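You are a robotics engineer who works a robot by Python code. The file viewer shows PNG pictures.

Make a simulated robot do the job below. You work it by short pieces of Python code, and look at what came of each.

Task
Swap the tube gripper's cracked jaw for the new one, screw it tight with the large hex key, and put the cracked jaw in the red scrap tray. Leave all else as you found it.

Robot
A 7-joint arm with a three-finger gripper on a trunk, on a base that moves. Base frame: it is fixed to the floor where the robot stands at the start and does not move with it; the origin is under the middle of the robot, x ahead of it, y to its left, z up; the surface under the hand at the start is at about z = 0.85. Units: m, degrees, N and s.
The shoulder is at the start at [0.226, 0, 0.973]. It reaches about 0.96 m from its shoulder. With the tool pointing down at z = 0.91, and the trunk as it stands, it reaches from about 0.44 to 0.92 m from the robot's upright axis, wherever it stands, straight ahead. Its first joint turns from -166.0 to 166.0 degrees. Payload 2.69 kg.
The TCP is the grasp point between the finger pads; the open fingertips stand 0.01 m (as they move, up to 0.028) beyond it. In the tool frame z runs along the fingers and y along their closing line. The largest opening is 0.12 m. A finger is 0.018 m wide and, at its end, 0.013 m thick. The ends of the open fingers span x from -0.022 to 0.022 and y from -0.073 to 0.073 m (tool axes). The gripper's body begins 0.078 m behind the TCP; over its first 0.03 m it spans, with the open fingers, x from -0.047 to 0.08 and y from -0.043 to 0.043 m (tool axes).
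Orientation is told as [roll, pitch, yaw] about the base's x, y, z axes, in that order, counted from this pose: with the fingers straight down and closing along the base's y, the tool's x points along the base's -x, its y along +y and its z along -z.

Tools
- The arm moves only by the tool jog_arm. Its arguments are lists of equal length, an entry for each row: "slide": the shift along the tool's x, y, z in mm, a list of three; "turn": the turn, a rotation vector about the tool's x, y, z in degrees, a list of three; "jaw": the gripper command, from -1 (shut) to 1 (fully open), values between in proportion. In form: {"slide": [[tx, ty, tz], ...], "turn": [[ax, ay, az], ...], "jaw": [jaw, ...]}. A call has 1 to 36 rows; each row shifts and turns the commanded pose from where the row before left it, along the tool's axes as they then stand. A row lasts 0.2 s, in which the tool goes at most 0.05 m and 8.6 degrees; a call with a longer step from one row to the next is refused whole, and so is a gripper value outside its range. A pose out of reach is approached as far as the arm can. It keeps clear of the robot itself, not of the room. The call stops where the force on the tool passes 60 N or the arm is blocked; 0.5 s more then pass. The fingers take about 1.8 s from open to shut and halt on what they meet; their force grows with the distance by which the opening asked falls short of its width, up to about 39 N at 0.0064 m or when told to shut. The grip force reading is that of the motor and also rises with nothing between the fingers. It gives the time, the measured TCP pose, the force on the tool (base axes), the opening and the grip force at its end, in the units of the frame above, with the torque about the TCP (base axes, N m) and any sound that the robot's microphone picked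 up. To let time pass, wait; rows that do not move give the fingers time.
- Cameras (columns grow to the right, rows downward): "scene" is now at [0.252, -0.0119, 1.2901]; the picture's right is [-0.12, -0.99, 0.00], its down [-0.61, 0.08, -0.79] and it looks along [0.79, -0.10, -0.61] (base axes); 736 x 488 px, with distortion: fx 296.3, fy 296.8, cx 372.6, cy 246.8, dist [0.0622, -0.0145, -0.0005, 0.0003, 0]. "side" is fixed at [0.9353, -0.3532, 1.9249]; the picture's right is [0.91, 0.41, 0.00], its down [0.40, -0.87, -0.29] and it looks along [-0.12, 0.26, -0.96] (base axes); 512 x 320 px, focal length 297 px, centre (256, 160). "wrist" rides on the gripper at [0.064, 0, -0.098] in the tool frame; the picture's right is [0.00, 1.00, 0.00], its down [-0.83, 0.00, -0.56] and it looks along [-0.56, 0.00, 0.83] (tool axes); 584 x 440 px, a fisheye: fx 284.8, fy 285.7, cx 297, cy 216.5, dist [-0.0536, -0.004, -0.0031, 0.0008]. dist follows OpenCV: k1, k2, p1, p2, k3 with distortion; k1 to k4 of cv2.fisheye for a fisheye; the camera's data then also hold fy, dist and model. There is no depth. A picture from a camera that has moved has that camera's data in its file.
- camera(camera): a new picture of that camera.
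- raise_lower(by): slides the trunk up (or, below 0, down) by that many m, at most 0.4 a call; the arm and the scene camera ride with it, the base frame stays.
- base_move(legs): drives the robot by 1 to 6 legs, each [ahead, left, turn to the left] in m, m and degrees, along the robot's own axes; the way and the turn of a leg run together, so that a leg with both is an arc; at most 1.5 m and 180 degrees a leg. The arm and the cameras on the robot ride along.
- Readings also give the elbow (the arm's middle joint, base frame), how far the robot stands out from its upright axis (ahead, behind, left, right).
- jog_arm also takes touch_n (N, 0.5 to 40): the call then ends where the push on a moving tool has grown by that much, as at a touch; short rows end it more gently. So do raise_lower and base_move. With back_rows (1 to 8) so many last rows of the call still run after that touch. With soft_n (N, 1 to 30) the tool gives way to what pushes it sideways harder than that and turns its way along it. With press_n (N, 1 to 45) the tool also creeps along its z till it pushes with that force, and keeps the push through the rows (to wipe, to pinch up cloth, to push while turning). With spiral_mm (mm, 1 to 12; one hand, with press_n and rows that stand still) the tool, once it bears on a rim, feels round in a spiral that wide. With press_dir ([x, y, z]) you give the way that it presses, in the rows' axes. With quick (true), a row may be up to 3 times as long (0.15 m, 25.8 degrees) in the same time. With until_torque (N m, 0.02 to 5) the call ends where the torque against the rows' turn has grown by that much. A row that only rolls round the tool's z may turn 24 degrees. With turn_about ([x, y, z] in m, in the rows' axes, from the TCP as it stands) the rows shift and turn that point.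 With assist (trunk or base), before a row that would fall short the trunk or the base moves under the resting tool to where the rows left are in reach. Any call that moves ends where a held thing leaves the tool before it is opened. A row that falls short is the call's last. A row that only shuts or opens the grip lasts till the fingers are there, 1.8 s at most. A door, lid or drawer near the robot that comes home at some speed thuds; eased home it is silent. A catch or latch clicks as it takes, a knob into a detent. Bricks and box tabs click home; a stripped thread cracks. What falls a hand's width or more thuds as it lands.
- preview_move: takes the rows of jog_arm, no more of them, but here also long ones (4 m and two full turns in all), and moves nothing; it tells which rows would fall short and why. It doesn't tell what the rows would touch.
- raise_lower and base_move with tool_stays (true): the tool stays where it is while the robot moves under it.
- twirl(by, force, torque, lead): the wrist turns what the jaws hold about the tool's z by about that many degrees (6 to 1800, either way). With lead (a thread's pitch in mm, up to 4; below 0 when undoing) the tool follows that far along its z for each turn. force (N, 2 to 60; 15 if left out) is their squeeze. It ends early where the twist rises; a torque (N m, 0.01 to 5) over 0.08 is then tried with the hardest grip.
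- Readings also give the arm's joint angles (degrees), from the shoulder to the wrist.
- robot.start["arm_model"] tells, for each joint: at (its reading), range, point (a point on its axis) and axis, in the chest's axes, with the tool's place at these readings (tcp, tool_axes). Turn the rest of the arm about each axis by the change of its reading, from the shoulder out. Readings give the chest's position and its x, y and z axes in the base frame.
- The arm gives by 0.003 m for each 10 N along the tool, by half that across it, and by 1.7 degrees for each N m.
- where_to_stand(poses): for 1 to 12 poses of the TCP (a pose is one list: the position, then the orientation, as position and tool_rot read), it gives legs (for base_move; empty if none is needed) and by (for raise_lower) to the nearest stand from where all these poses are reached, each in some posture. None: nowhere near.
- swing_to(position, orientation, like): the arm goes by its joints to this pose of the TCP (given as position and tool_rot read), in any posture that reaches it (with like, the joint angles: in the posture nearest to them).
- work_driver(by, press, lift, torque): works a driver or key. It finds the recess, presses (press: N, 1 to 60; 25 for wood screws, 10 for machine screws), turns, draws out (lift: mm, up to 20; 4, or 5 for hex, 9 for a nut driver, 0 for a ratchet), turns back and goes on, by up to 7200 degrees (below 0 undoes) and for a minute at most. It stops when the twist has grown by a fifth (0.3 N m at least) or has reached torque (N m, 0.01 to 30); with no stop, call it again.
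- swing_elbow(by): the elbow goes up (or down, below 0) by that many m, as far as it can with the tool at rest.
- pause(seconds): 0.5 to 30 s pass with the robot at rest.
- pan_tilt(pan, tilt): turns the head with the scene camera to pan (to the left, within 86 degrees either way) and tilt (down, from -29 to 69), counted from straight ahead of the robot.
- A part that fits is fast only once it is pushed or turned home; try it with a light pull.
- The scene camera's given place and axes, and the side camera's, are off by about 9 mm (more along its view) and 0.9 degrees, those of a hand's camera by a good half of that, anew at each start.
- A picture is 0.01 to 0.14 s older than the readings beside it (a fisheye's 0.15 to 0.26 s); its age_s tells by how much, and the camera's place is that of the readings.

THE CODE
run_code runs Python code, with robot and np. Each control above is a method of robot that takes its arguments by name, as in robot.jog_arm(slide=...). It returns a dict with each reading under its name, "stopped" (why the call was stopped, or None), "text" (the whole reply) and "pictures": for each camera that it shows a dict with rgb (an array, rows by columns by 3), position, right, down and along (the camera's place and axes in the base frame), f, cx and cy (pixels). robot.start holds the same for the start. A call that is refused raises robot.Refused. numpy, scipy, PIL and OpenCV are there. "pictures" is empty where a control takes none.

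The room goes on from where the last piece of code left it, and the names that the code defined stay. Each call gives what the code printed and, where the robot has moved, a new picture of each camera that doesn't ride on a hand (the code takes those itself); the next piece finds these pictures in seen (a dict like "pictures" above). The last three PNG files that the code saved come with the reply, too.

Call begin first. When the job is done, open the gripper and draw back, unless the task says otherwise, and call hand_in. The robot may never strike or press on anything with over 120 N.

Request:
begin()

```text
The code runs in /workdir/runs/start0.
time_s: 0.0
position: [0.5707, 0.0595, 0.9997]
tool_rot: [0.1, 0.0, -0.1]
wrist_force: [-0.5, -0.1, -0.1]
torque: [-0.01, 0.0, 0.01]
gripper_width: 0.1201
grasp_force: 0.2
joint angles: [-72.3, 106.4, 56.4, 116.8, 58.5, 110.3, 124.8]
elbow: [0.3561, 0.316, 1.0938]
trunk travel left (down, up): [-0.55, 0.063]
robot x, y, heading: [0.0031, 0.0006, 0.2]
stands out: [0.621, 0.306, 0.383, 0.306]
chest position: [0.1252, -0.0005, 0.9733]
chest axes: [[1.0, 0.0, 0.0], [0.0, 1.0, 0.0], [0.0, 0.0, 1.0]]
head pan, tilt: [-7.1, 37.6]
at 0 s; pictures: scene, side
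```

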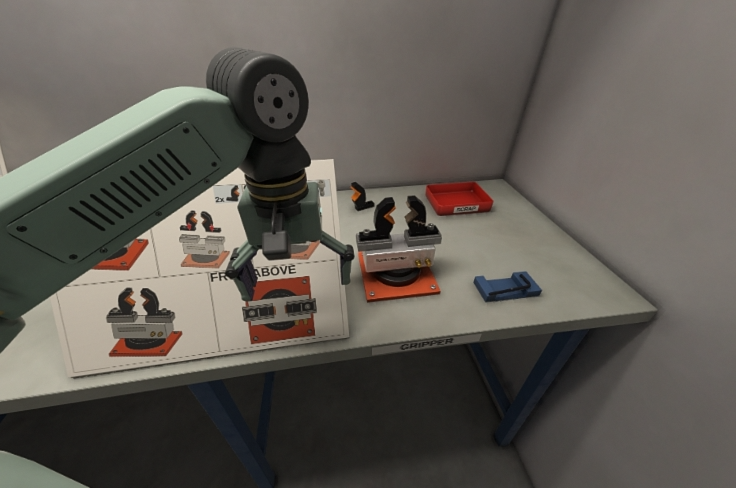

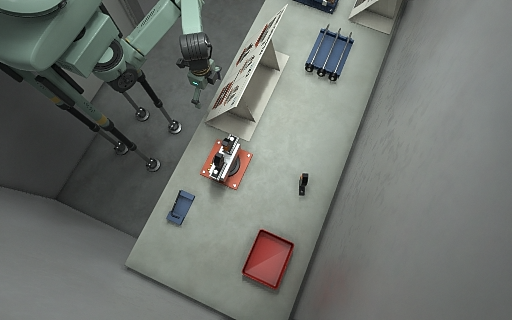

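```python
from PIL import Image
import cv2, json
def short(d):
    return {k:v for k,v in d.items() if k not in ('pictures','text')}
print(short(robot.start))
for k,p in robot.start['pictures'].items():
    print(k,{a:b for a,b in p.items() if a!='rgb'})
def save(p,name,scale=2,box=None):
    im=Image.fromarray(p['rgb'] if isinstance(p,dict) else p)
    if box: im=im.crop(box)
    im=im.resize((int(im.width*scale),int(im.height*scale)),Image.LANCZOS)
    im.save(name)
r=robot.camera(camera='wrist')
print(r['text'])
print({a:b for a,b in r['pictures']['wrist'].items() if a!='rgb'})
save(r['pictures']['wrist'],'w.png',2)
save(robot.start['pictures']['scene'],'s.png',4,(320,160,580,330))
save(robot.start['pictures']['side'],'d.png',3)
```

```text
{'stopped': None, 'time_s': 0.0, 'position': [0.5707, 0.0595, 0.9997], 'tool_rot': [0.1, 0.0, -0.1], 'wrist_force': [-0.5, -0.1, -0.1], 'torque': [-0.01, 0.0, 0.01], 'gripper_width': 0.1201, 'grasp_force': 0.2, 'joint angles': [-72.3, 106.4, 56.4, 116.8, 58.5, 110.3, 124.8], 'elbow': [0.3561, 0.316, 1.0938], 'trunk travel left (down, up)': [-0.55, 0.063], 'robot x, y, heading': [0.0031, 0.0006, 0.2], 'stands out': [0.621, 0.306, 0.383, 0.306], 'chest position': [0.1252, -0.0005, 0.9733], 'chest axes': [[1.0, 0.0, 0.0], [0.0, 1.0, 0.0], [0.0, 0.0, 1.0]], 'head pan, tilt': [-7.1, 37.6], 'arm_model': {'at': [-72.3, 106.4, 56.41, 116.77, 58.45, 110.27, 124.78], 'range': [[-164.0, 164.0], [-66.0, 124.0], [-147.0, 147.0], [2.0, 147.0], [-164.0, 164.0], [-115.0, 115.0], [-172.0, 172.0]], 'point': [[0.1, 0.0, 0.1], [0.1, 0.0, 0.0], [0.1315, 0.0987, 0.0305], [0.2313, 0.3148, 0.1204], [0.314, 0.2484, 0.1776], [0.4449, 0.0597, 0.2625], [0.4449, 0.0597, 0.1925]], 'axis': [[0.0, 0.0, -1.0], [0.9526, -0.3041, 0.0], [0.2917, 0.9139, 0.2824], [0.5985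, 0.0559, -0.7992], [0.5347, -0.7707, 0.3466], [0.8215, 0.5702, 0.0005], [0.0005, 0.0002, -1.0]], 'slides': [False, False, False, False, False, False, False], 'tcp': [0.445, 0.0598, 0.0271], 'tool_axes': [[-1.0, 0.0003, -0.0005], [0.0003, 1.0, 0.0002], [0.0005, 0.0002, -1.0]]}}
scene {'position': array([ 0.252 , -0.0119,  1.2901]), 'right': array([-0.1232, -0.9924,  0.    ]), 'down': array([-0.6052,  0.0751, -0.7926]), 'along': array([ 0.7865, -0.0977, -0.6098]), 'f': 296.3, 'cx': 372.6, 'cy': 246.8, 'fy': 296.8, 'dist': array([ 0.0622, -0.0145, -0.0005,  0.0003,  0.    ]), 'model': 'radial', 'age_s': 0.1}
wrist {'position': array([0.5079, 0.0599, 1.0985]), 'right': array([-5.8e-03,  1.0e+00,  9.0e-04]), 'down': array([0.8317, 0.0043, 0.5553]), 'along': array([ 0.5553,  0.004 , -0.8317]), 'f': 284.8, 'cx': 297.0, 'cy': 216.5, 'fy': 285.7, 'dist': array([-0.0536, -0.004 , -0.0031,  0.0008]), 'model': 'fisheye', 'age_s': 0.245}
side {'position': array([ 0.9353, -0.3532,  1.9249]), 'right': array([0.9104, 0.4137, 0.    ]), 'down': array([ 0.3964, -0.8723, -0.2864]), 'along': array([-0.1185,  0.2608, -0.9581]), 'f': 297.3, 'cx': 256.0, 'cy': 160.0, 'age_s': 0.095}
taken
{'position': array([0.5079, 0.0599, 1.0985]), 'right': array([-5.8e-03,  1.0e+00,  9.0e-04]), 'down': array([0.8317, 0.0043, 0.5553]), 'along': array([ 0.5553,  0.004 , -0.8317]), 'f': 284.8, 'cx': 297.0, 'cy': 216.5, 'fy': 285.7, 'dist': array([-0.0536, -0.004 , -0.0031,  0.0008]), 'model': 'fisheye', 'age_s': 0.245}
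at 0 s; pictures: w.png, s.png, d.png
```

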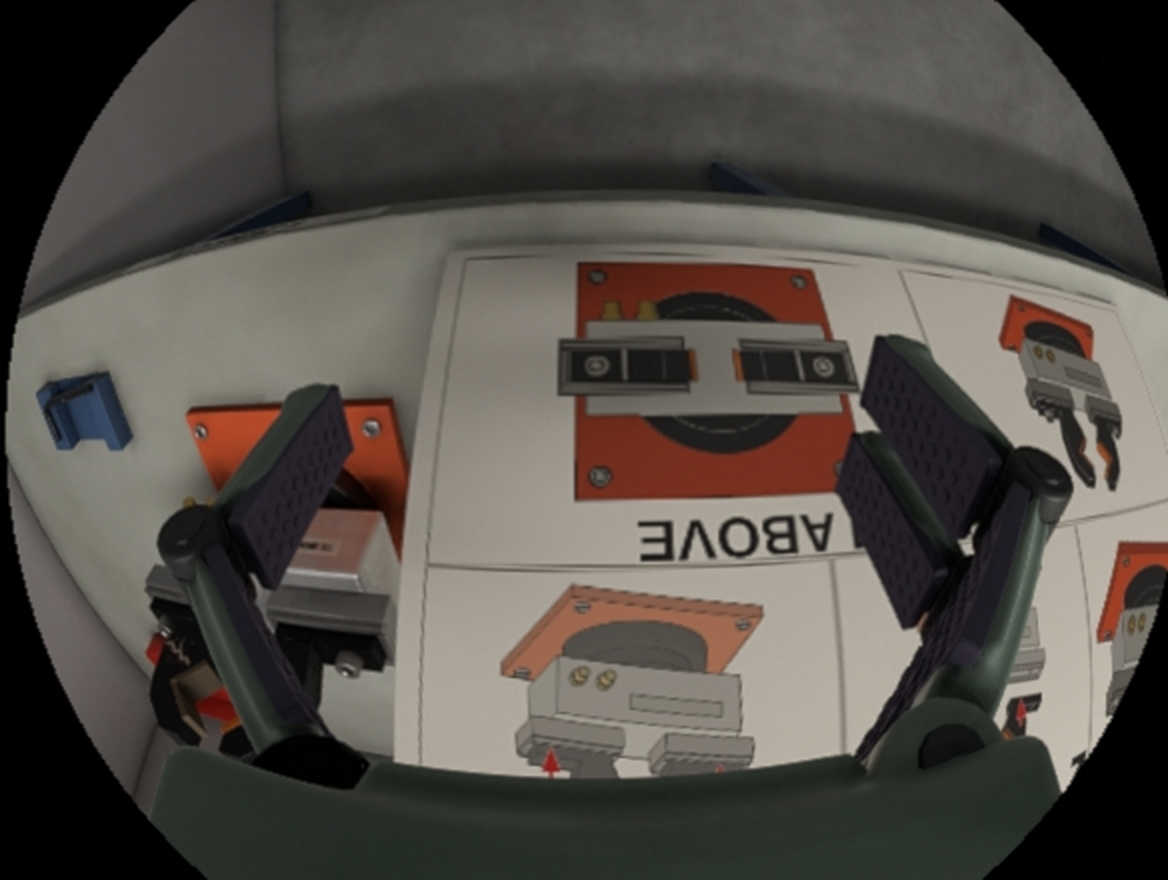

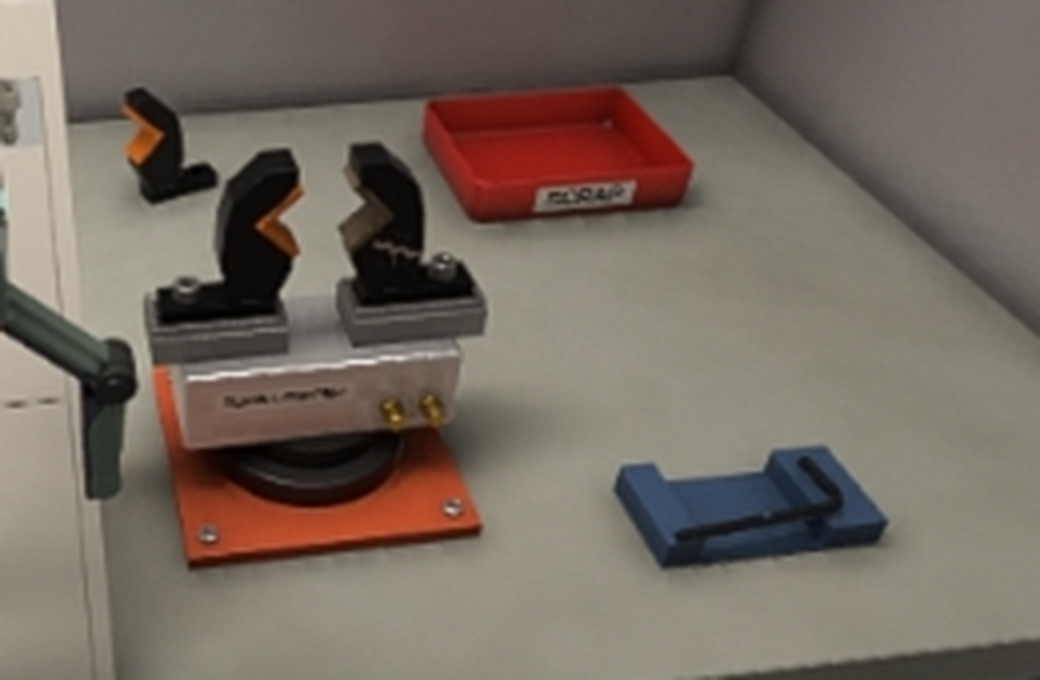

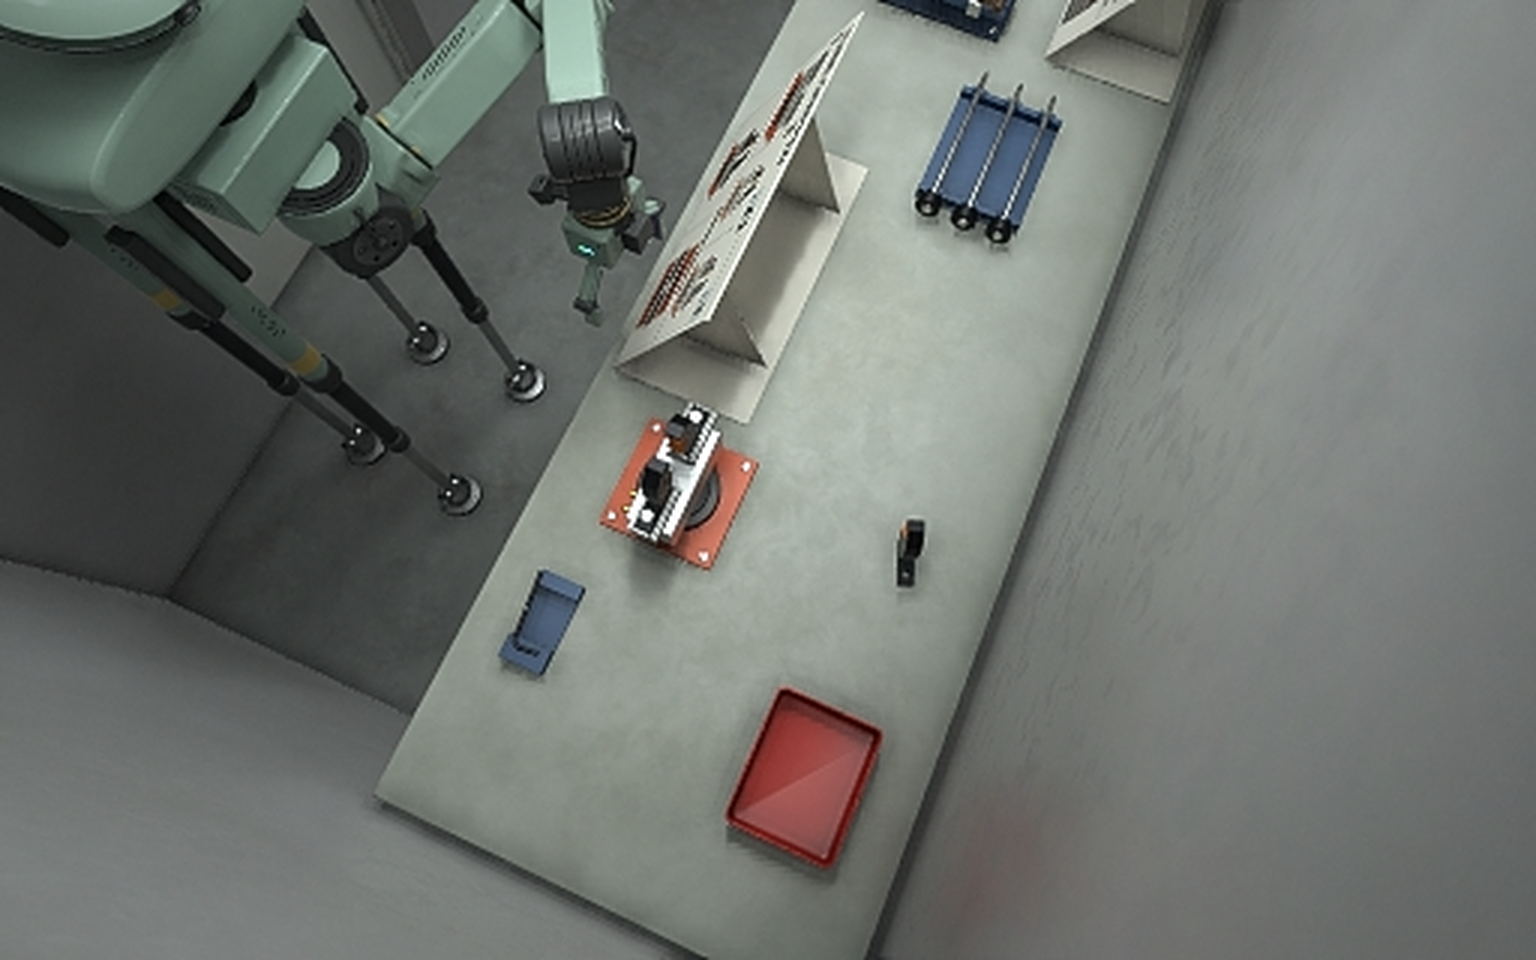

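```python
from scipy.spatial.transform import Rotation as Rot
from scipy.optimize import least_squares
np.set_printoptions(precision=4,suppress=True,linewidth=150)
R0=np.diag([-1.,1,-1])
def rpy2R(rpy): return Rot.from_euler('xyz',rpy,degrees=True).as_matrix()@R0
def R2rpy(R): return Rot.from_matrix(R@R0.T).as_euler('xyz',degrees=True)
def camR(p): return np.array([p['right'],p['down'],p['along']],float)
def Kof(p): return np.array([[p['f'],0,p['cx']],[0,p.get('fy',p['f']),p['cy']],[0,0,1.]])
def ray(p,u,v):
    K=Kof(p); pt=np.array([[[u,v]]],float)
    m=p.get('model')
    if m=='fisheye':
        x=(u-p['cx'])/p['f']; y=(v-p['cy'])/p['fy']; td=np.hypot(x,y); k=p['dist']; t=td
        for i in range(20):
            f=t*(1+k[0]*t**2+k[1]*t**4+k[2]*t**6+k[3]*t**8)-td
            df=1+3*k[0]*t**2+5*k[1]*t**4+7*k[2]*t**6+9*k[3]*t**8
            t-=f/df
        d=np.array([np.sin(t)*x/max(td,1e-9),np.sin(t)*y/max(td,1e-9),np.cos(t)])
    else:
        q=cv2.undistortPoints(pt,K,np.array(p.get('dist',np.zeros(5)),float))[0,0]
        d=np.array([q[0],q[1],1.])
    d=camR(p).T@d
    return np.array(p['position'],float),d/np.linalg.norm(d)
def proj(p,P):
    P=np.atleast_2d(np.array(P,float)); c=(P-np.array(p['position']))@camR(p).T
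    if p.get('model')=='fisheye':
        r=np.hypot(c[:,0],c[:,1]); t=np.arctan2(r,c[:,2]); k=p['dist']
        td=t*(1+k[0]*t**2+k[1]*t**4+k[2]*t**6+k[3]*t**8); s=td/np.maximum(r,1e-12)
        o=np.c_[p['cx']+p['f']*s*c[:,0],p['cy']+p['fy']*s*c[:,1]]
    else:
        o=cv2.projectPoints(c,np.zeros(3),np.zeros(3),Kof(p),np.array(p.get('dist',np.zeros(5)),float))[0][:,0]
    return o if len(o)>1 else o[0]
def onz(p,u,v,z):
    o,d=ray(p,u,v); return o+d*(z-o[2])/d[2]
def tri(obs):
    A=np.zeros((3,3));b=np.zeros(3)
    rs=[ray(p,u,v) for p,u,v in obs]
    for o,d in rs:
        M=np.eye(3)-np.outer(d,d);A+=M;b+=M@o
    X=np.linalg.solve(A,b)
    return X,[round(float(np.linalg.norm(np.cross(X-o,d)))*1000,2) for o,d in rs]
S=robot.start['pictures']['scene'];D=robot.start['pictures']['side']
def s4(x,y): return (S,320+x/4,160+y/4)
def d3(x,y): return (D,x/3,y/3)
for n,a,b in [('screwR',(443,262),(648,515)),('screwL',(185,287),(696,415)),('plateFL',(190,562),(655,418)),('plateFR',(480,528),(601,521)),('key corner',(835,505),(513,650)),('newjaw top',(137,92),(914,527)),('tray nearL',(470,192),(781,688)),('tray farR',(620,90),(830,866)),('jawR top',(368,152),(657,466))]:
    print(n,tri([s4(*a),d3(*b)]))
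print('table corner',tri([(S,657,311),d3(376,795)]))
print('board top R',tri([(S,333,159),d3(708,318)]))
print('board bot R',tri([(S,349,337),d3(615,368)]))
print('board bot L',onz(S,69,377,0.85))
print('wall',onz(S,504,178,0.85))
```

```text
screwR (array([ 0.7143, -0.1839,  0.9723]), [1.39, 1.39])
screwL (array([ 0.7106, -0.057 ,  0.9714]), [0.19, 0.19])
plateFL (array([ 0.6389, -0.0492,  0.8618]), [0.9, 0.9])
plateFR (array([ 0.6404, -0.1951,  0.864 ]), [1.85, 1.85])
key corner (array([ 0.6251, -0.3715,  0.873 ]), [7.83, 7.83])
newjaw top (array([ 0.9888, -0.0598,  0.9368]), [6.35, 6.35])
tray nearL (array([ 0.9255, -0.281 ,  0.8807]), [8.28, 8.28])
tray farR (array([ 1.0495, -0.4322,  0.8876]), [5.98, 5.98])
jawR top (array([ 0.7138, -0.1427,  1.0345]), [2.39, 2.39])
table corner (array([ 0.5579, -0.5798,  0.8538]), [6.86, 6.86])
board top R (array([ 0.7101, -0.0049,  1.1147]), [1.54, 1.54])
board bot R (array([ 0.5613, -0.0092,  0.8624]), [0.94, 0.94])
board bot L [0.5577 0.4098 0.85  ]
wall [ 1.1457 -0.5748  0.85  ]
at 0 s; pictures: none, as the robot has not moved
```

```python
ST={'r':robot.start,'jaw':1.0}
def upd(r,quiet=False):
    if 'position' in r: ST['r']=r
    if not quiet:
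        print('t',r.get('time_s'),'pos',r.get('position'),'rot',r.get('tool_rot'),'F',r.get('wrist_force'),'T',r.get('torque'),'w',r.get('gripper_width'),'g',r.get('grasp_force'),'STOP:' if r.get('stopped') else '',r.get('stopped') or '')
        for k in r:
            if 'sound' in k or 'hear' in k: print('   ',k,r[k])
    return r
def pose():
    r=ST['r']; return np.array(r['position'],float),rpy2R(r['tool_rot'])
def rows_to(p1,R1,step=0.03,astep=6,p0=None,R0_=None,n=None):
    if p0 is None: p0,R0_=pose()
    p1=np.array(p1,float)
    rv=Rot.from_matrix(R0_.T@R1).as_rotvec()
    if n is None: n=max(1,int(np.ceil(max(np.linalg.norm(p1-p0)/step,np.degrees(np.linalg.norm(rv))/astep))))
    sl=[];tu=[];Rc=R0_.copy()
    for i in range(n):
        sl.append((Rc.T@(p1-p0)/n*1000).tolist()); tu.append(np.degrees(rv/n).tolist())
        Rc=Rc@Rot.from_rotvec(rv/n).as_matrix()
    return sl,tu
def asR(R):
    if R is None: return pose()[1]
    R=np.array(R,float)
    return rpy2R(R) if R.shape==(3,) else R
def go(p1,R1=None,jaw=None,step=0.03,astep=6,quiet=False,**kw):
    R1=asR(R1)
    if jaw is not None: ST['jaw']=jaw
    sl,tu=rows_to(p1,R1,step,astep)
    while sl:
        a,b=sl[:36],tu[:36]; sl,tu=sl[36:],tu[36:]
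        r=robot.jog_arm(slide=a,turn=b,jaw=[ST['jaw']]*len(a),**kw)
        upd(r,quiet or bool(sl))
        if r['stopped']:
            if quiet or sl: print('STOP',r['stopped'])
            break
    return r
def prev(p1,R1=None):
    sl,tu=rows_to(p1,asR(R1),0.05,8)
    if len(sl)>36: sl,tu=rows_to(p1,asR(R1),n=36)
    r=robot.preview_move(slide=sl,turn=tu,jaw=[ST['jaw']]*len(sl)); print(r['text']); return r
def cam(n='wrist'):
    return robot.camera(camera=n)['pictures'][n]
r=go([0.55,0.04,1.2],[0,0,0])
print(r['text'])
r=go([0.56,-0.25,1.2],[0,0,0])
print(r['text'])
```

```text
t 1.4 pos [0.5598, 0.0475, 1.1048] rot [0.1, 0.0, -0.2] F [0.5, -0.8, -0.3] T [0.0, 0.0, 0.02] w 0.1201 g 0.0  
time_s: 1.4
position: [0.5598, 0.0475, 1.1048]
tool_rot: [0.1, 0.0, -0.2]
wrist_force: [0.5, -0.8, -0.3]
torque: [0.0, 0.0, 0.02]
gripper_width: 0.1201
grasp_force: 0.0
joint angles: [-72.1, 118.9, 50.3, 103.9, 48.2, 115.2, 127.9]
elbow: [0.3465, 0.2825, 1.1687]
out of reach, approached as far as the arm can: row 4 (row 4: the arm would meet the robot's body; short by 0.009 m and 0.0 degrees)
joints allow a turn about the tool's z of: [40.0, 0.0]
trunk travel left (down, up): [-0.55, 0.063]
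robot x, y, heading: [0.0031, 0.0006, 0.2]
stands out: [0.611, 0.306, 0.354, 0.306]
chest position: [0.1253, -0.0004, 0.9732]
chest axes: [[1.0, 0.0, -0.0002], [0.0, 1.0, -0.0001], [0.0002, 0.0001, 1.0]]
head pan, tilt: [-7.1, 37.6]
t 2.6 pos [0.5577, -0.0477, 1.1367] rot [-0.3, -0.4, 0.1] F [-0.5, 0.1, 0.4] T [0.0, -0.03, 0.0] w 0.1201 g 0.1  
time_s: 2.6
position: [0.5577, -0.0477, 1.1367]
tool_rot: [-0.3, -0.4, 0.1]
wrist_force: [-0.5, 0.1, 0.4]
torque: [0.0, -0.03, 0.0]
gripper_width: 0.1201
grasp_force: 0.1
joint angles: [-57.9, 124.4, 50.5, 99.2, 45.0, 114.9, 115.4]
elbow: [0.4006, 0.2293, 1.1922]
out of reach, approached as far as the arm can: row 4 (row 4: joint 2, 6 at its end (1 is at the shoulder); short by 0.01 m and 0.0 degrees)
joints allow a turn about the tool's z of: [50.0, -280.0]
trunk travel left (down, up): [-0.55, 0.063]
robot x, y, heading: [0.0031, 0.0006, 0.2]
stands out: [0.606, 0.306, 0.306, 0.306]
chest position: [0.1258, 0.0002, 0.9722]
chest axes: [[1.0, 0.0001, 0.0001], [-0.0001, 1.0, -0.0002], [-0.0001, 0.0002, 1.0]]
head pan, tilt: [-7.1, 37.6]
at 3 s; pictures: scene, side
```

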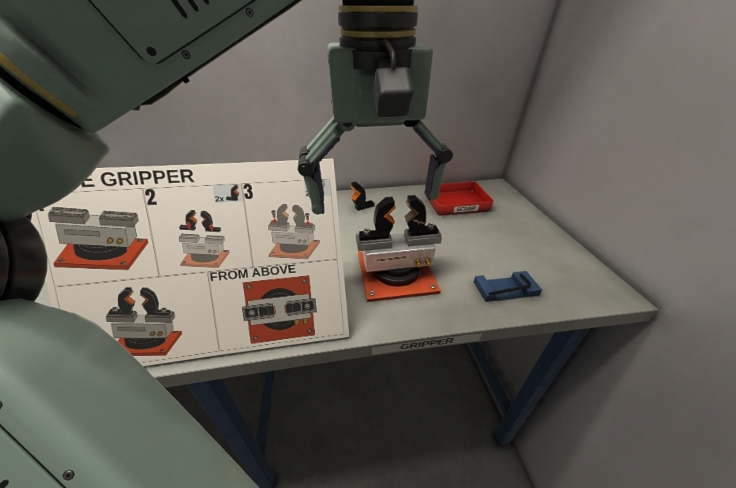

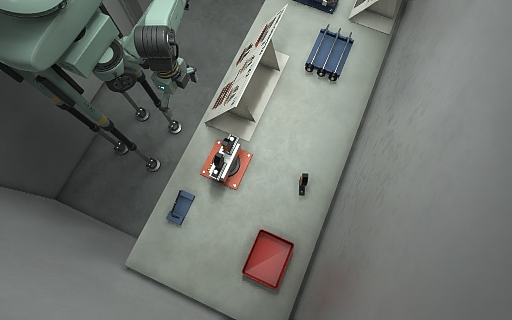

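```python
save(seen['scene'],'s.png',4,(30,150,360,380))
r=upd(robot.raise_lower(by=0.05))
W=cam(); save(np.ascontiguousarray(W['rgb'][::-1,::-1]),'w.png',2)
```

```text
t 3.8 pos [0.5603, -0.0474, 1.1843] rot [-0.4, -0.4, 0.1] F [0.2, 0.5, 0.1] T [-0.02, 0.02, 0.0] w 0.1201 g 0.1
at 4 s; pictures: scene, side, s.png, w.png
```

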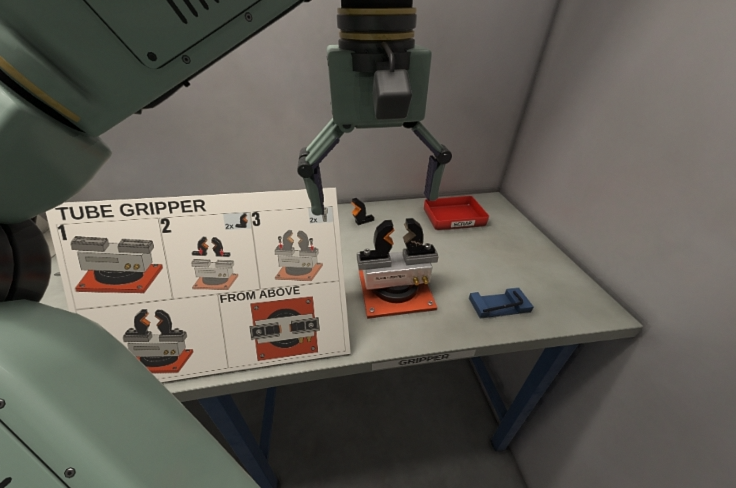

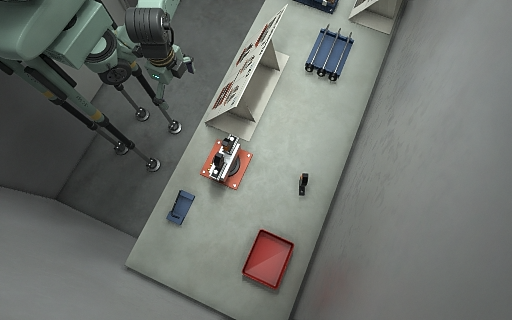

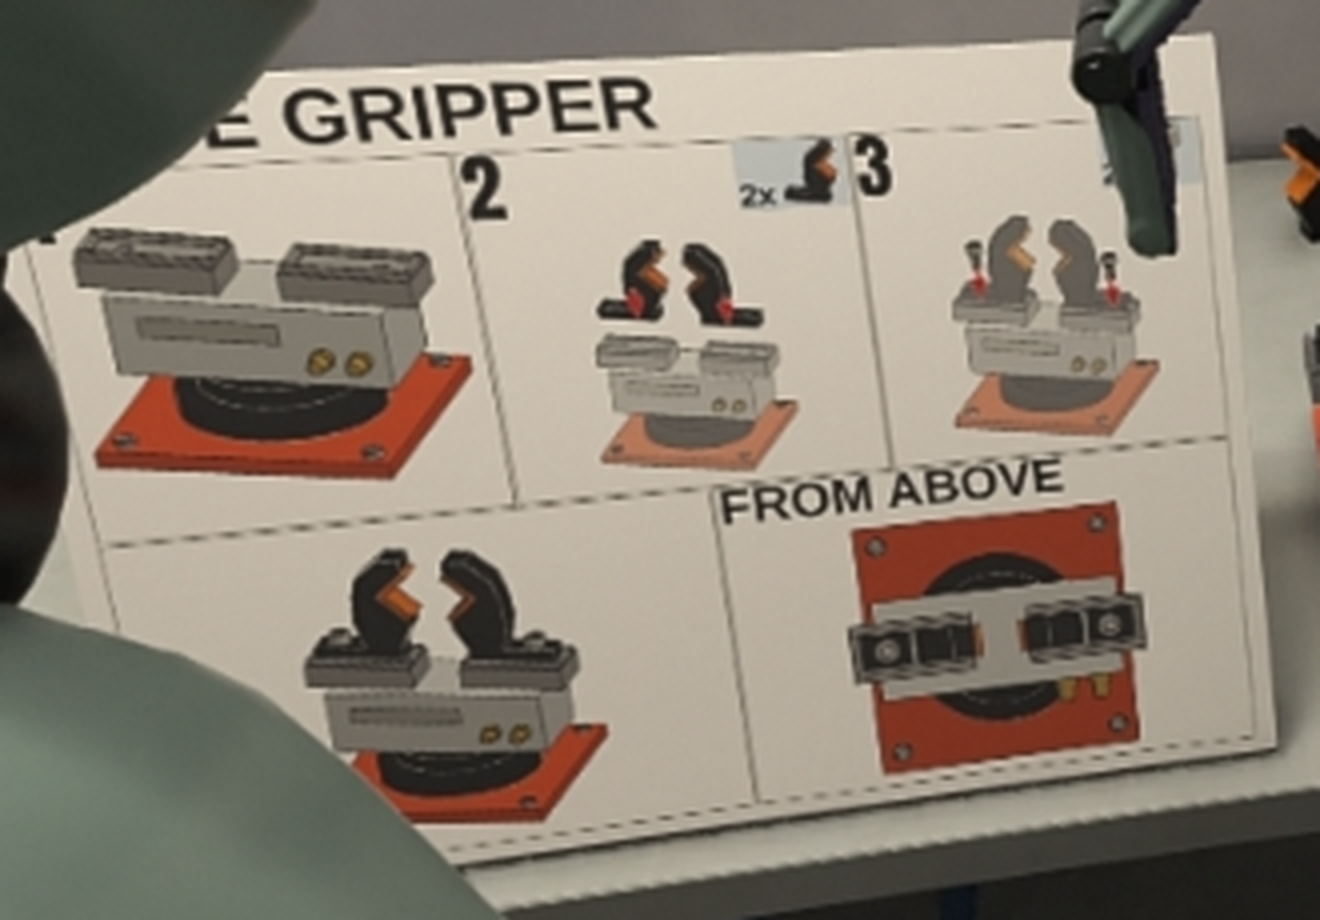

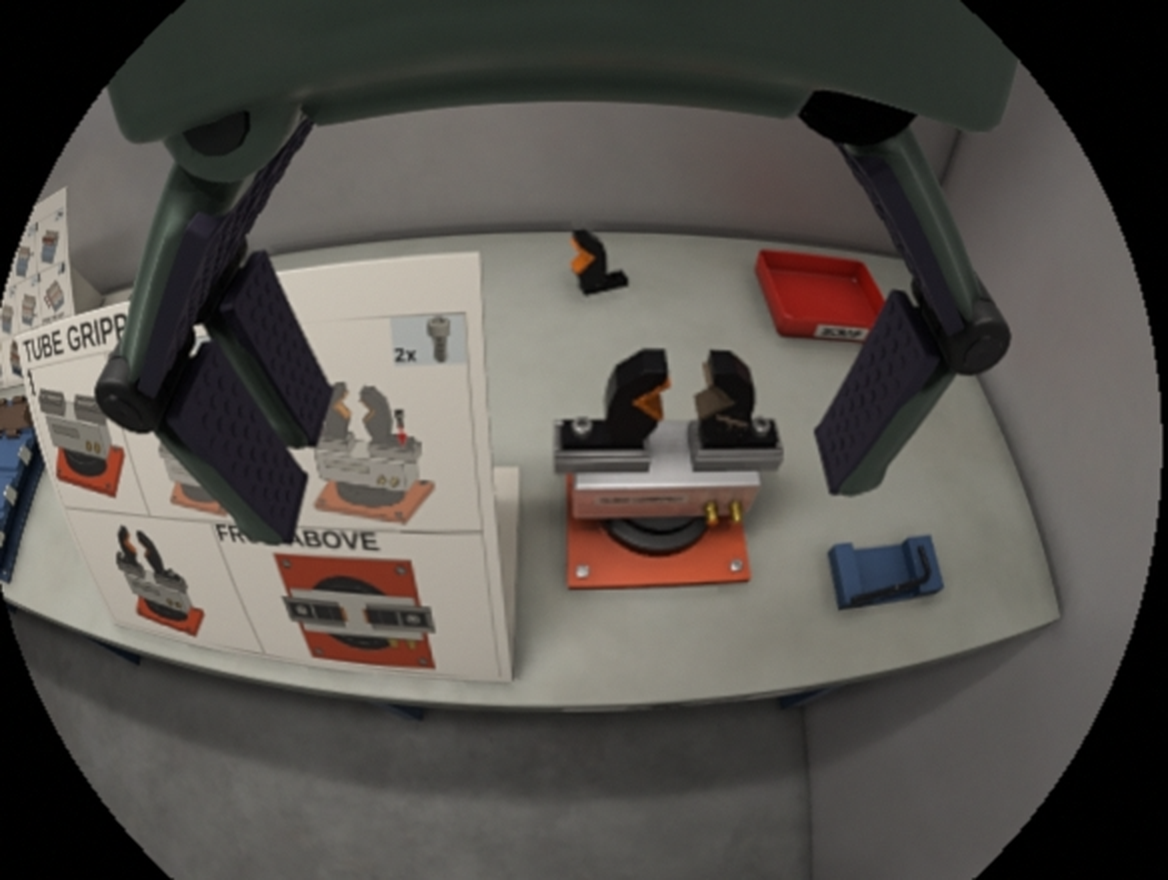

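```python
def show(p,name,scale=2,box=None):
    # wrist picture rotated 180 deg
    save(np.ascontiguousarray(p['rgb'][::-1,::-1]),name,scale,box)
def unshow(p,x,y,scale=2,box=(0,0)):
    h,w=p['rgb'].shape[:2]
    return (p,(w-1)-(box[0]+(x+0.5)/scale-0.5),(h-1)-(box[1]+(y+0.5)/scale-0.5))
def ortho(p,name,c,half,z,res=0.00025,grid=0.01,gain=1.0,marks=None,ret=False):
    # top view on plane z; up = +x, left = +y
    hx,hy=(half,half) if np.isscalar(half) else half
    nx,ny=int(2*hx/res),int(2*hy/res)
    xs=c[0]+hx-(np.arange(nx)+.5)*res; ys=c[1]+hy-(np.arange(ny)+.5)*res
    X,Y=np.meshgrid(xs,ys,indexing='ij')
    uv=proj(p,np.c_[X.ravel(),Y.ravel(),np.full(X.size,z)]).reshape(nx,ny,2).astype(np.float32)
    im=cv2.remap(p['rgb'],uv[...,0],uv[...,1],cv2.INTER_CUBIC)
    im=(255*(im/255.)**(1/gain)).astype(np.uint8).copy()
    if grid:
        ov=im.copy()
        for x in np.arange(np.ceil((c[0]-hx)/grid),np.floor((c[0]+hx)/grid)+1)*grid:
            i=int(round((c[0]+hx-x)/res-.5)); cv2.line(ov,(0,i),(ny,i),(0,255,255),1); cv2.putText(im,'%.3f'%x,(2,i-2),0,0.4,(255,255,0),1);cv2.putText(ov,'%.3f'%x,(2,i-2),0,0.4,(255,255,0),1)
        for y in np.arange(np.ceil((c[1]-hy)/grid),np.floor((c[1]+hy)/grid)+1)*grid:
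            j=int(round((c[1]+hy-y)/res-.5)); cv2.line(ov,(j,0),(j,nx),(0,255,255),1); cv2.putText(im,'%d'%round(y*1000),(j+1,12),0,0.4,(255,255,0),1);cv2.putText(ov,'%d'%round(y*1000),(j+1,12),0,0.4,(255,255,0),1)
        im=cv2.addWeighted(im,0.75,ov,0.25,0)
    for m in marks or []:
        cv2.drawMarker(im,(int(round((c[1]+hy-m[1])/res-.5)),int(round((c[0]+hx-m[0])/res-.5))),(255,0,255),cv2.MARKER_CROSS,12,1)
    if name: Image.fromarray(im).save(name)
    if ret: return im
save(seen['side'],'d.png',8,(270,0,420,100))
prev([0.62,-0.32,1.1],[0,0,0])
r=go([0.60,-0.32,1.14],[0,0,0])
r=go([0.60,-0.33,1.0],[0,0,0])
print(r['text'])
W=cam(); show(W,'w.png'); K1=W
```

```text
every row is in reach
t 6.3 pos [0.5988, -0.3213, 1.1413] rot [-0.2, 0.2, 0.1] F [0.3, -0.3, 0.8] T [0.01, -0.06, -0.01] w 0.1201 g 0.0  
t 7.6 pos [0.5992, -0.3302, 0.9968] rot [-0.1, 0.1, 0.0] F [0.8, -1.5, 0.6] T [0.02, 0.05, -0.03] w 0.1201 g 0.1  
time_s: 7.6
position: [0.5992, -0.3302, 0.9968]
tool_rot: [-0.1, 0.1, 0.0]
wrist_force: [0.8, -1.5, 0.6]
torque: [0.02, 0.05, -0.03]
gripper_width: 0.1201
grasp_force: 0.1
joint angles: [-10.1, 113.3, 79.7, 94.2, 65.6, 97.7, 92.1]
elbow: [0.5548, 0.0233, 1.1719]
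joints allow a turn about the tool's z of: [80.0, -270.0]
trunk travel left (down, up): [-0.6, 0.013]
robot x, y, heading: [0.0031, 0.0006, 0.2]
stands out: [0.653, 0.306, 0.306, 0.412]
chest position: [0.1263, -0.0004, 1.0209]
chest axes: [[1.0, 0.0, -0.0001], [0.0, 1.0, 0.0], [0.0001, 0.0, 1.0]]
head pan, tilt: [-7.1, 37.6]
at 8 s; pictures: scene, side, d.png, w.png
```

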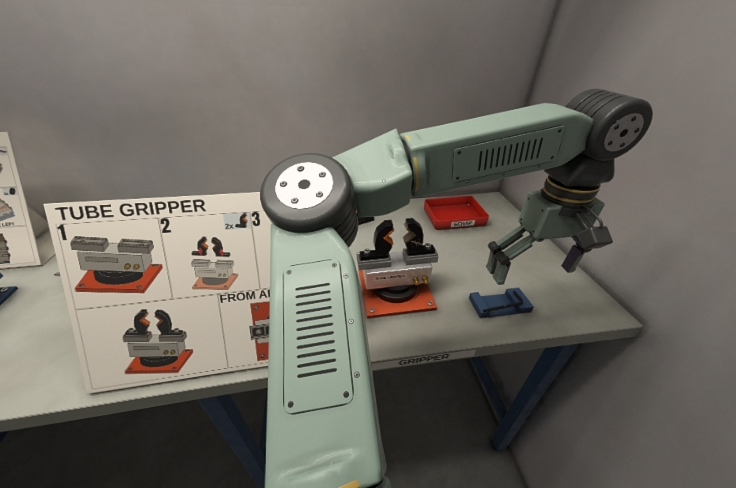

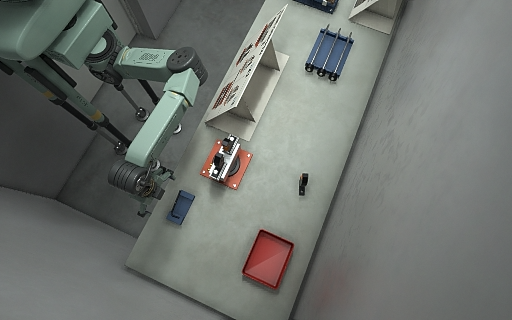

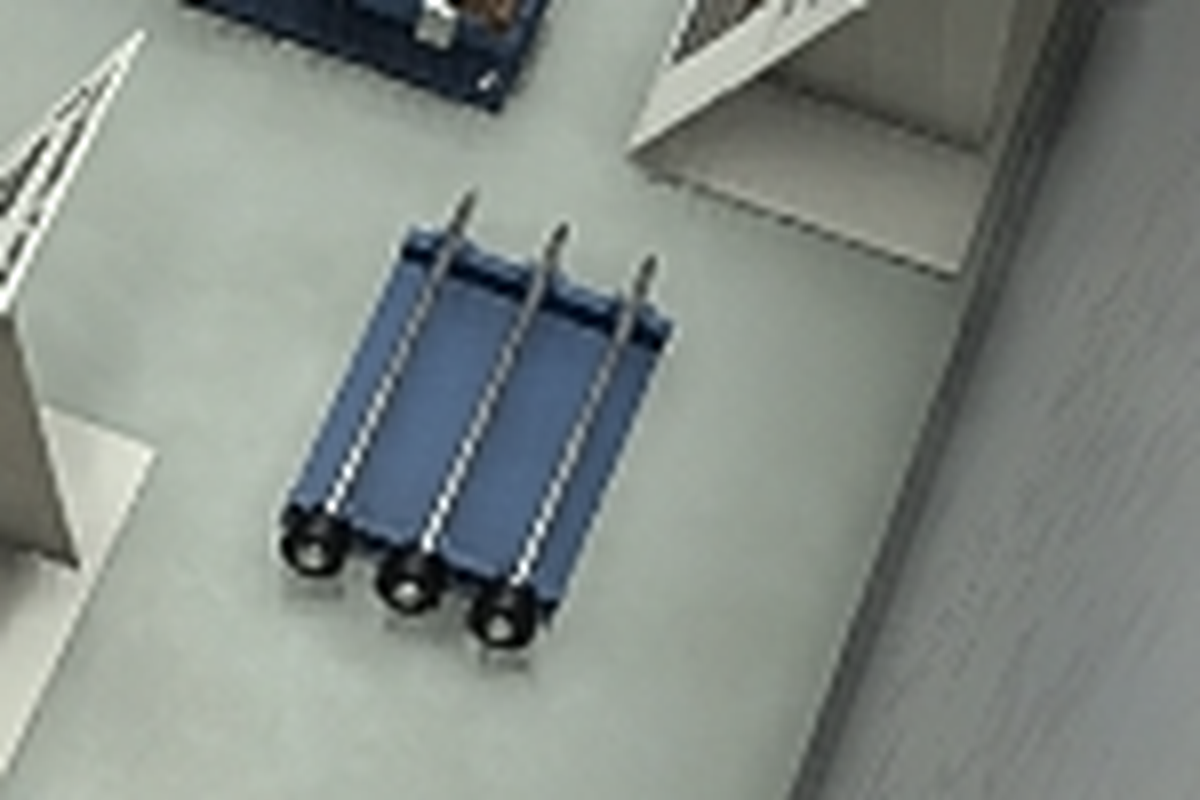

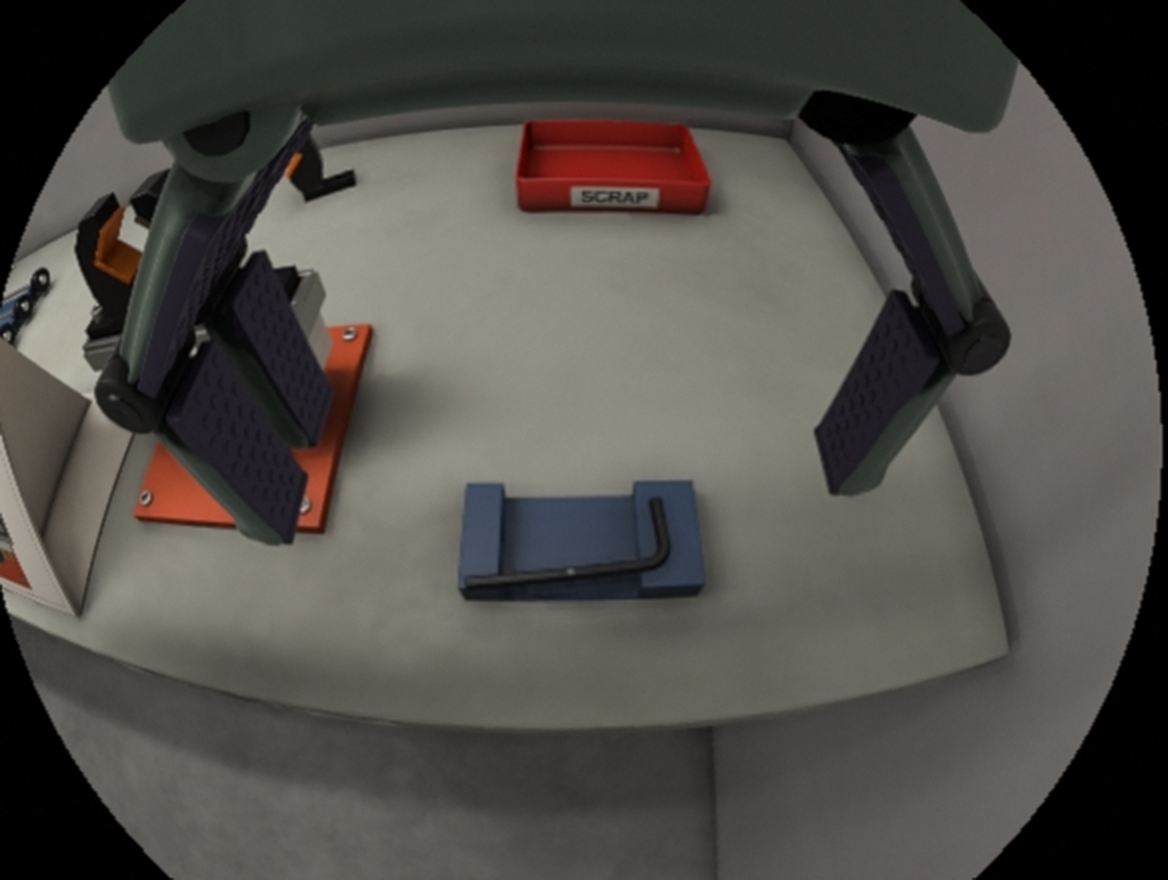

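```python
SH={}
def snap(name):
    r=robot.pause(seconds=0.5); upd(r,True)
    p=cam(); p['tp'],p['tR']=pose(); SH[name]=p; return p
snap('k0')
go([0.62,-0.33,0.92],[0,0,0]); show(snap('k1'),'w1.png')
go([0.63,-0.33,0.97],[0,0,0],quiet=True)
go([0.63,-0.34,0.97],[0,0,60],quiet=True)
go([0.63,-0.34,0.93],[0,0,90]); show(snap('k2'),'w2.png')
print(ST['r']['text'])
```

```text
t 9.2 pos [0.621, -0.3297, 0.9209] rot [0.4, 0.1, 0.0] F [0.6, -0.1, 0.3] T [0.02, -0.03, 0.0] w 0.1201 g 0.1  
t 14.7 pos [0.6275, -0.3395, 0.9278] rot [0.0, 0.2, 90.1] F [-0.2, -0.7, -1.0] T [0.02, 0.02, 0.0] w 0.1201 g 0.0  
time_s: 15.2
position: [0.6276, -0.3395, 0.9282]
tool_rot: [0.0, 0.1, 89.9]
wrist_force: [0.4, 0.0, 0.2]
mean force: [-0.22, -0.28, 0.04]
torque: [0.01, -0.02, 0.02]
gripper_width: 0.1201
grasp_force: 0.0
joint angles: [-8.9, 111.7, 89.4, 93.7, 68.3, 89.1, 5.4]
elbow: [0.5631, 0.0165, 1.1576]
trunk travel left (down, up): [-0.6, 0.013]
robot x, y, heading: [0.0031, 0.0006, 0.2]
stands out: [0.709, 0.306, 0.306, 0.426]
chest position: [0.1261, 0.0005, 1.0225]
chest axes: [[1.0, 0.0, 0.0], [0.0, 1.0, 0.0], [0.0, 0.0, 1.0]]
head pan, tilt: [-7.1, 37.6]
at 15 s; pictures: scene, side, w1.png, w2.png
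```

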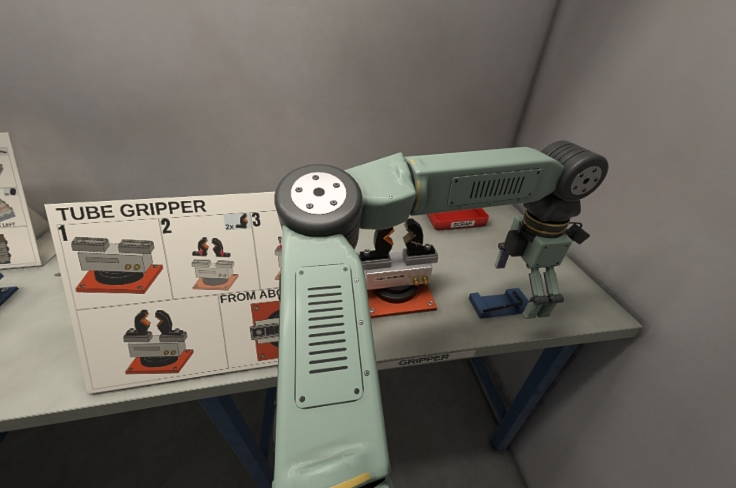

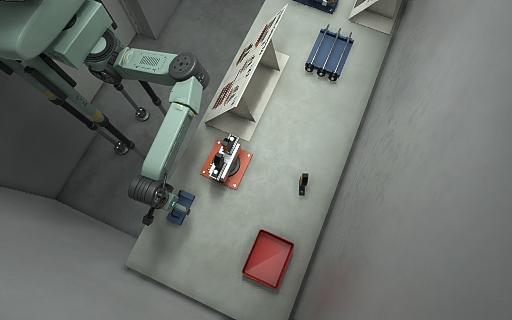

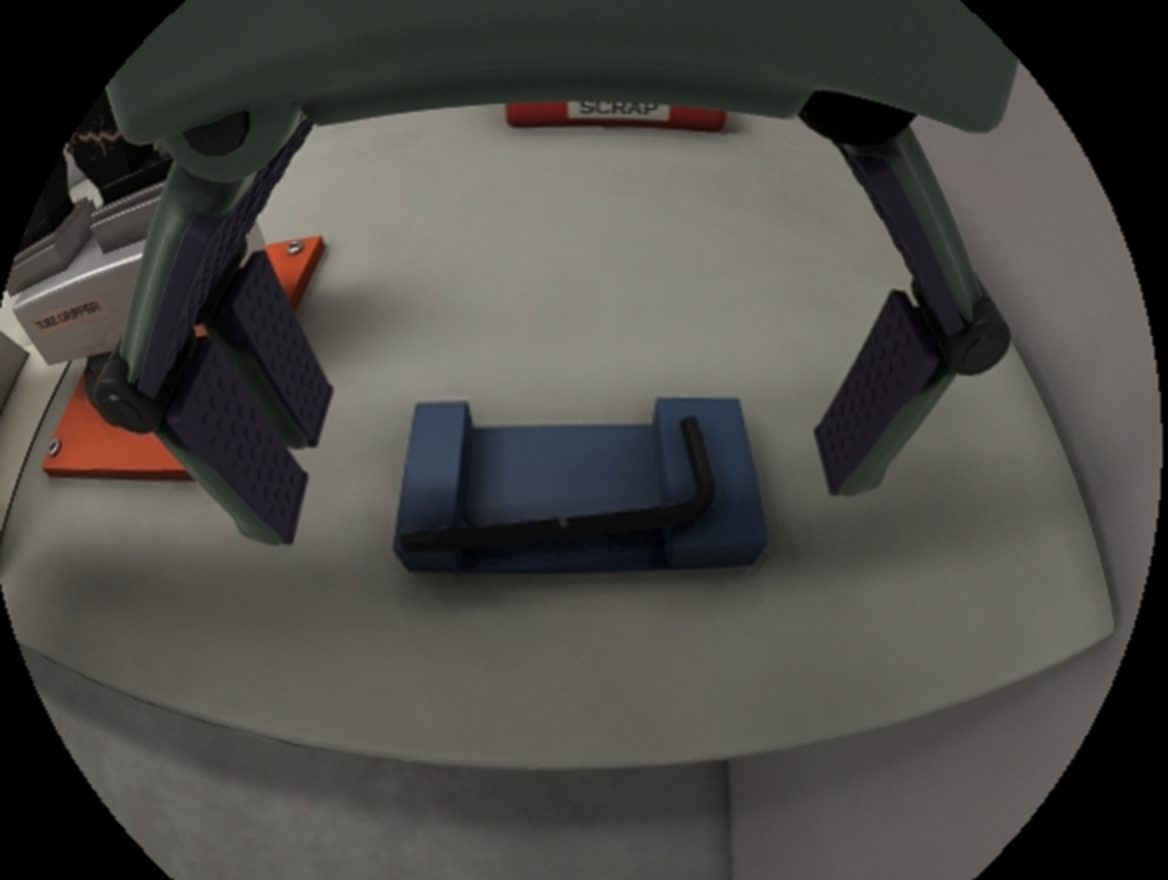

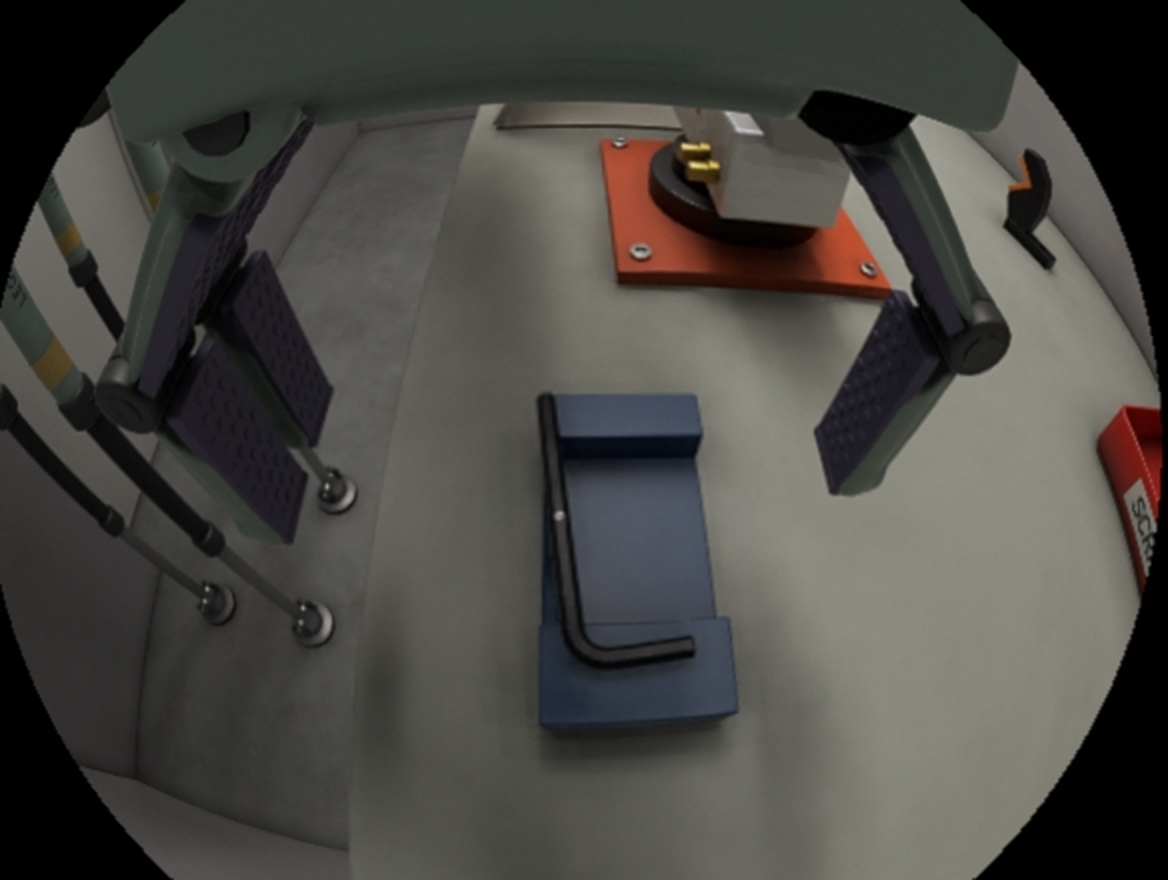

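```python
go([0.63,-0.34,1.09],[0,0,90],quiet=True)
go([0.70,-0.25,1.09],[0,0,90]); show(snap('f0'),'w1.png'); print(ST['r']['elbow'])
go([0.712,-0.22,1.02],[0,0,90]); show(snap('f1'),'w2.png'); print(ST['r']['elbow'])
go([0.712,-0.22,1.08],[0,0,90],quiet=True)
go([0.69,-0.19,1.08],[0,0,0]); show(snap('f2'),'w3.png'); print(ST['r']['elbow'])
```

```text
t 18.0 pos [0.7022, -0.2503, 1.0894] rot [0.2, -0.1, 89.9] F [-0.3, 0.5, 0.6] T [-0.01, -0.02, -0.02] w 0.1201 g 0.0  
[0.5418, 0.0431, 1.1958]
t 19.4 pos [0.7101, -0.2204, 1.0205] rot [-0.1, -0.2, 89.9] F [0.1, 0.3, 0.0] T [-0.01, 0.01, -0.01] w 0.1201 g 0.1  
[0.5443, 0.0901, 1.1649]
t 24.4 pos [0.6884, -0.1915, 1.0759] rot [0.2, -0.3, -0.2] F [0.8, 0.0, 1.0] T [-0.02, -0.04, 0.0] w 0.1201 g 0.1  
[0.5395, 0.1045, 1.1656]
at 25 s; pictures: scene, side, w1.png, w2.png, w3.png
```

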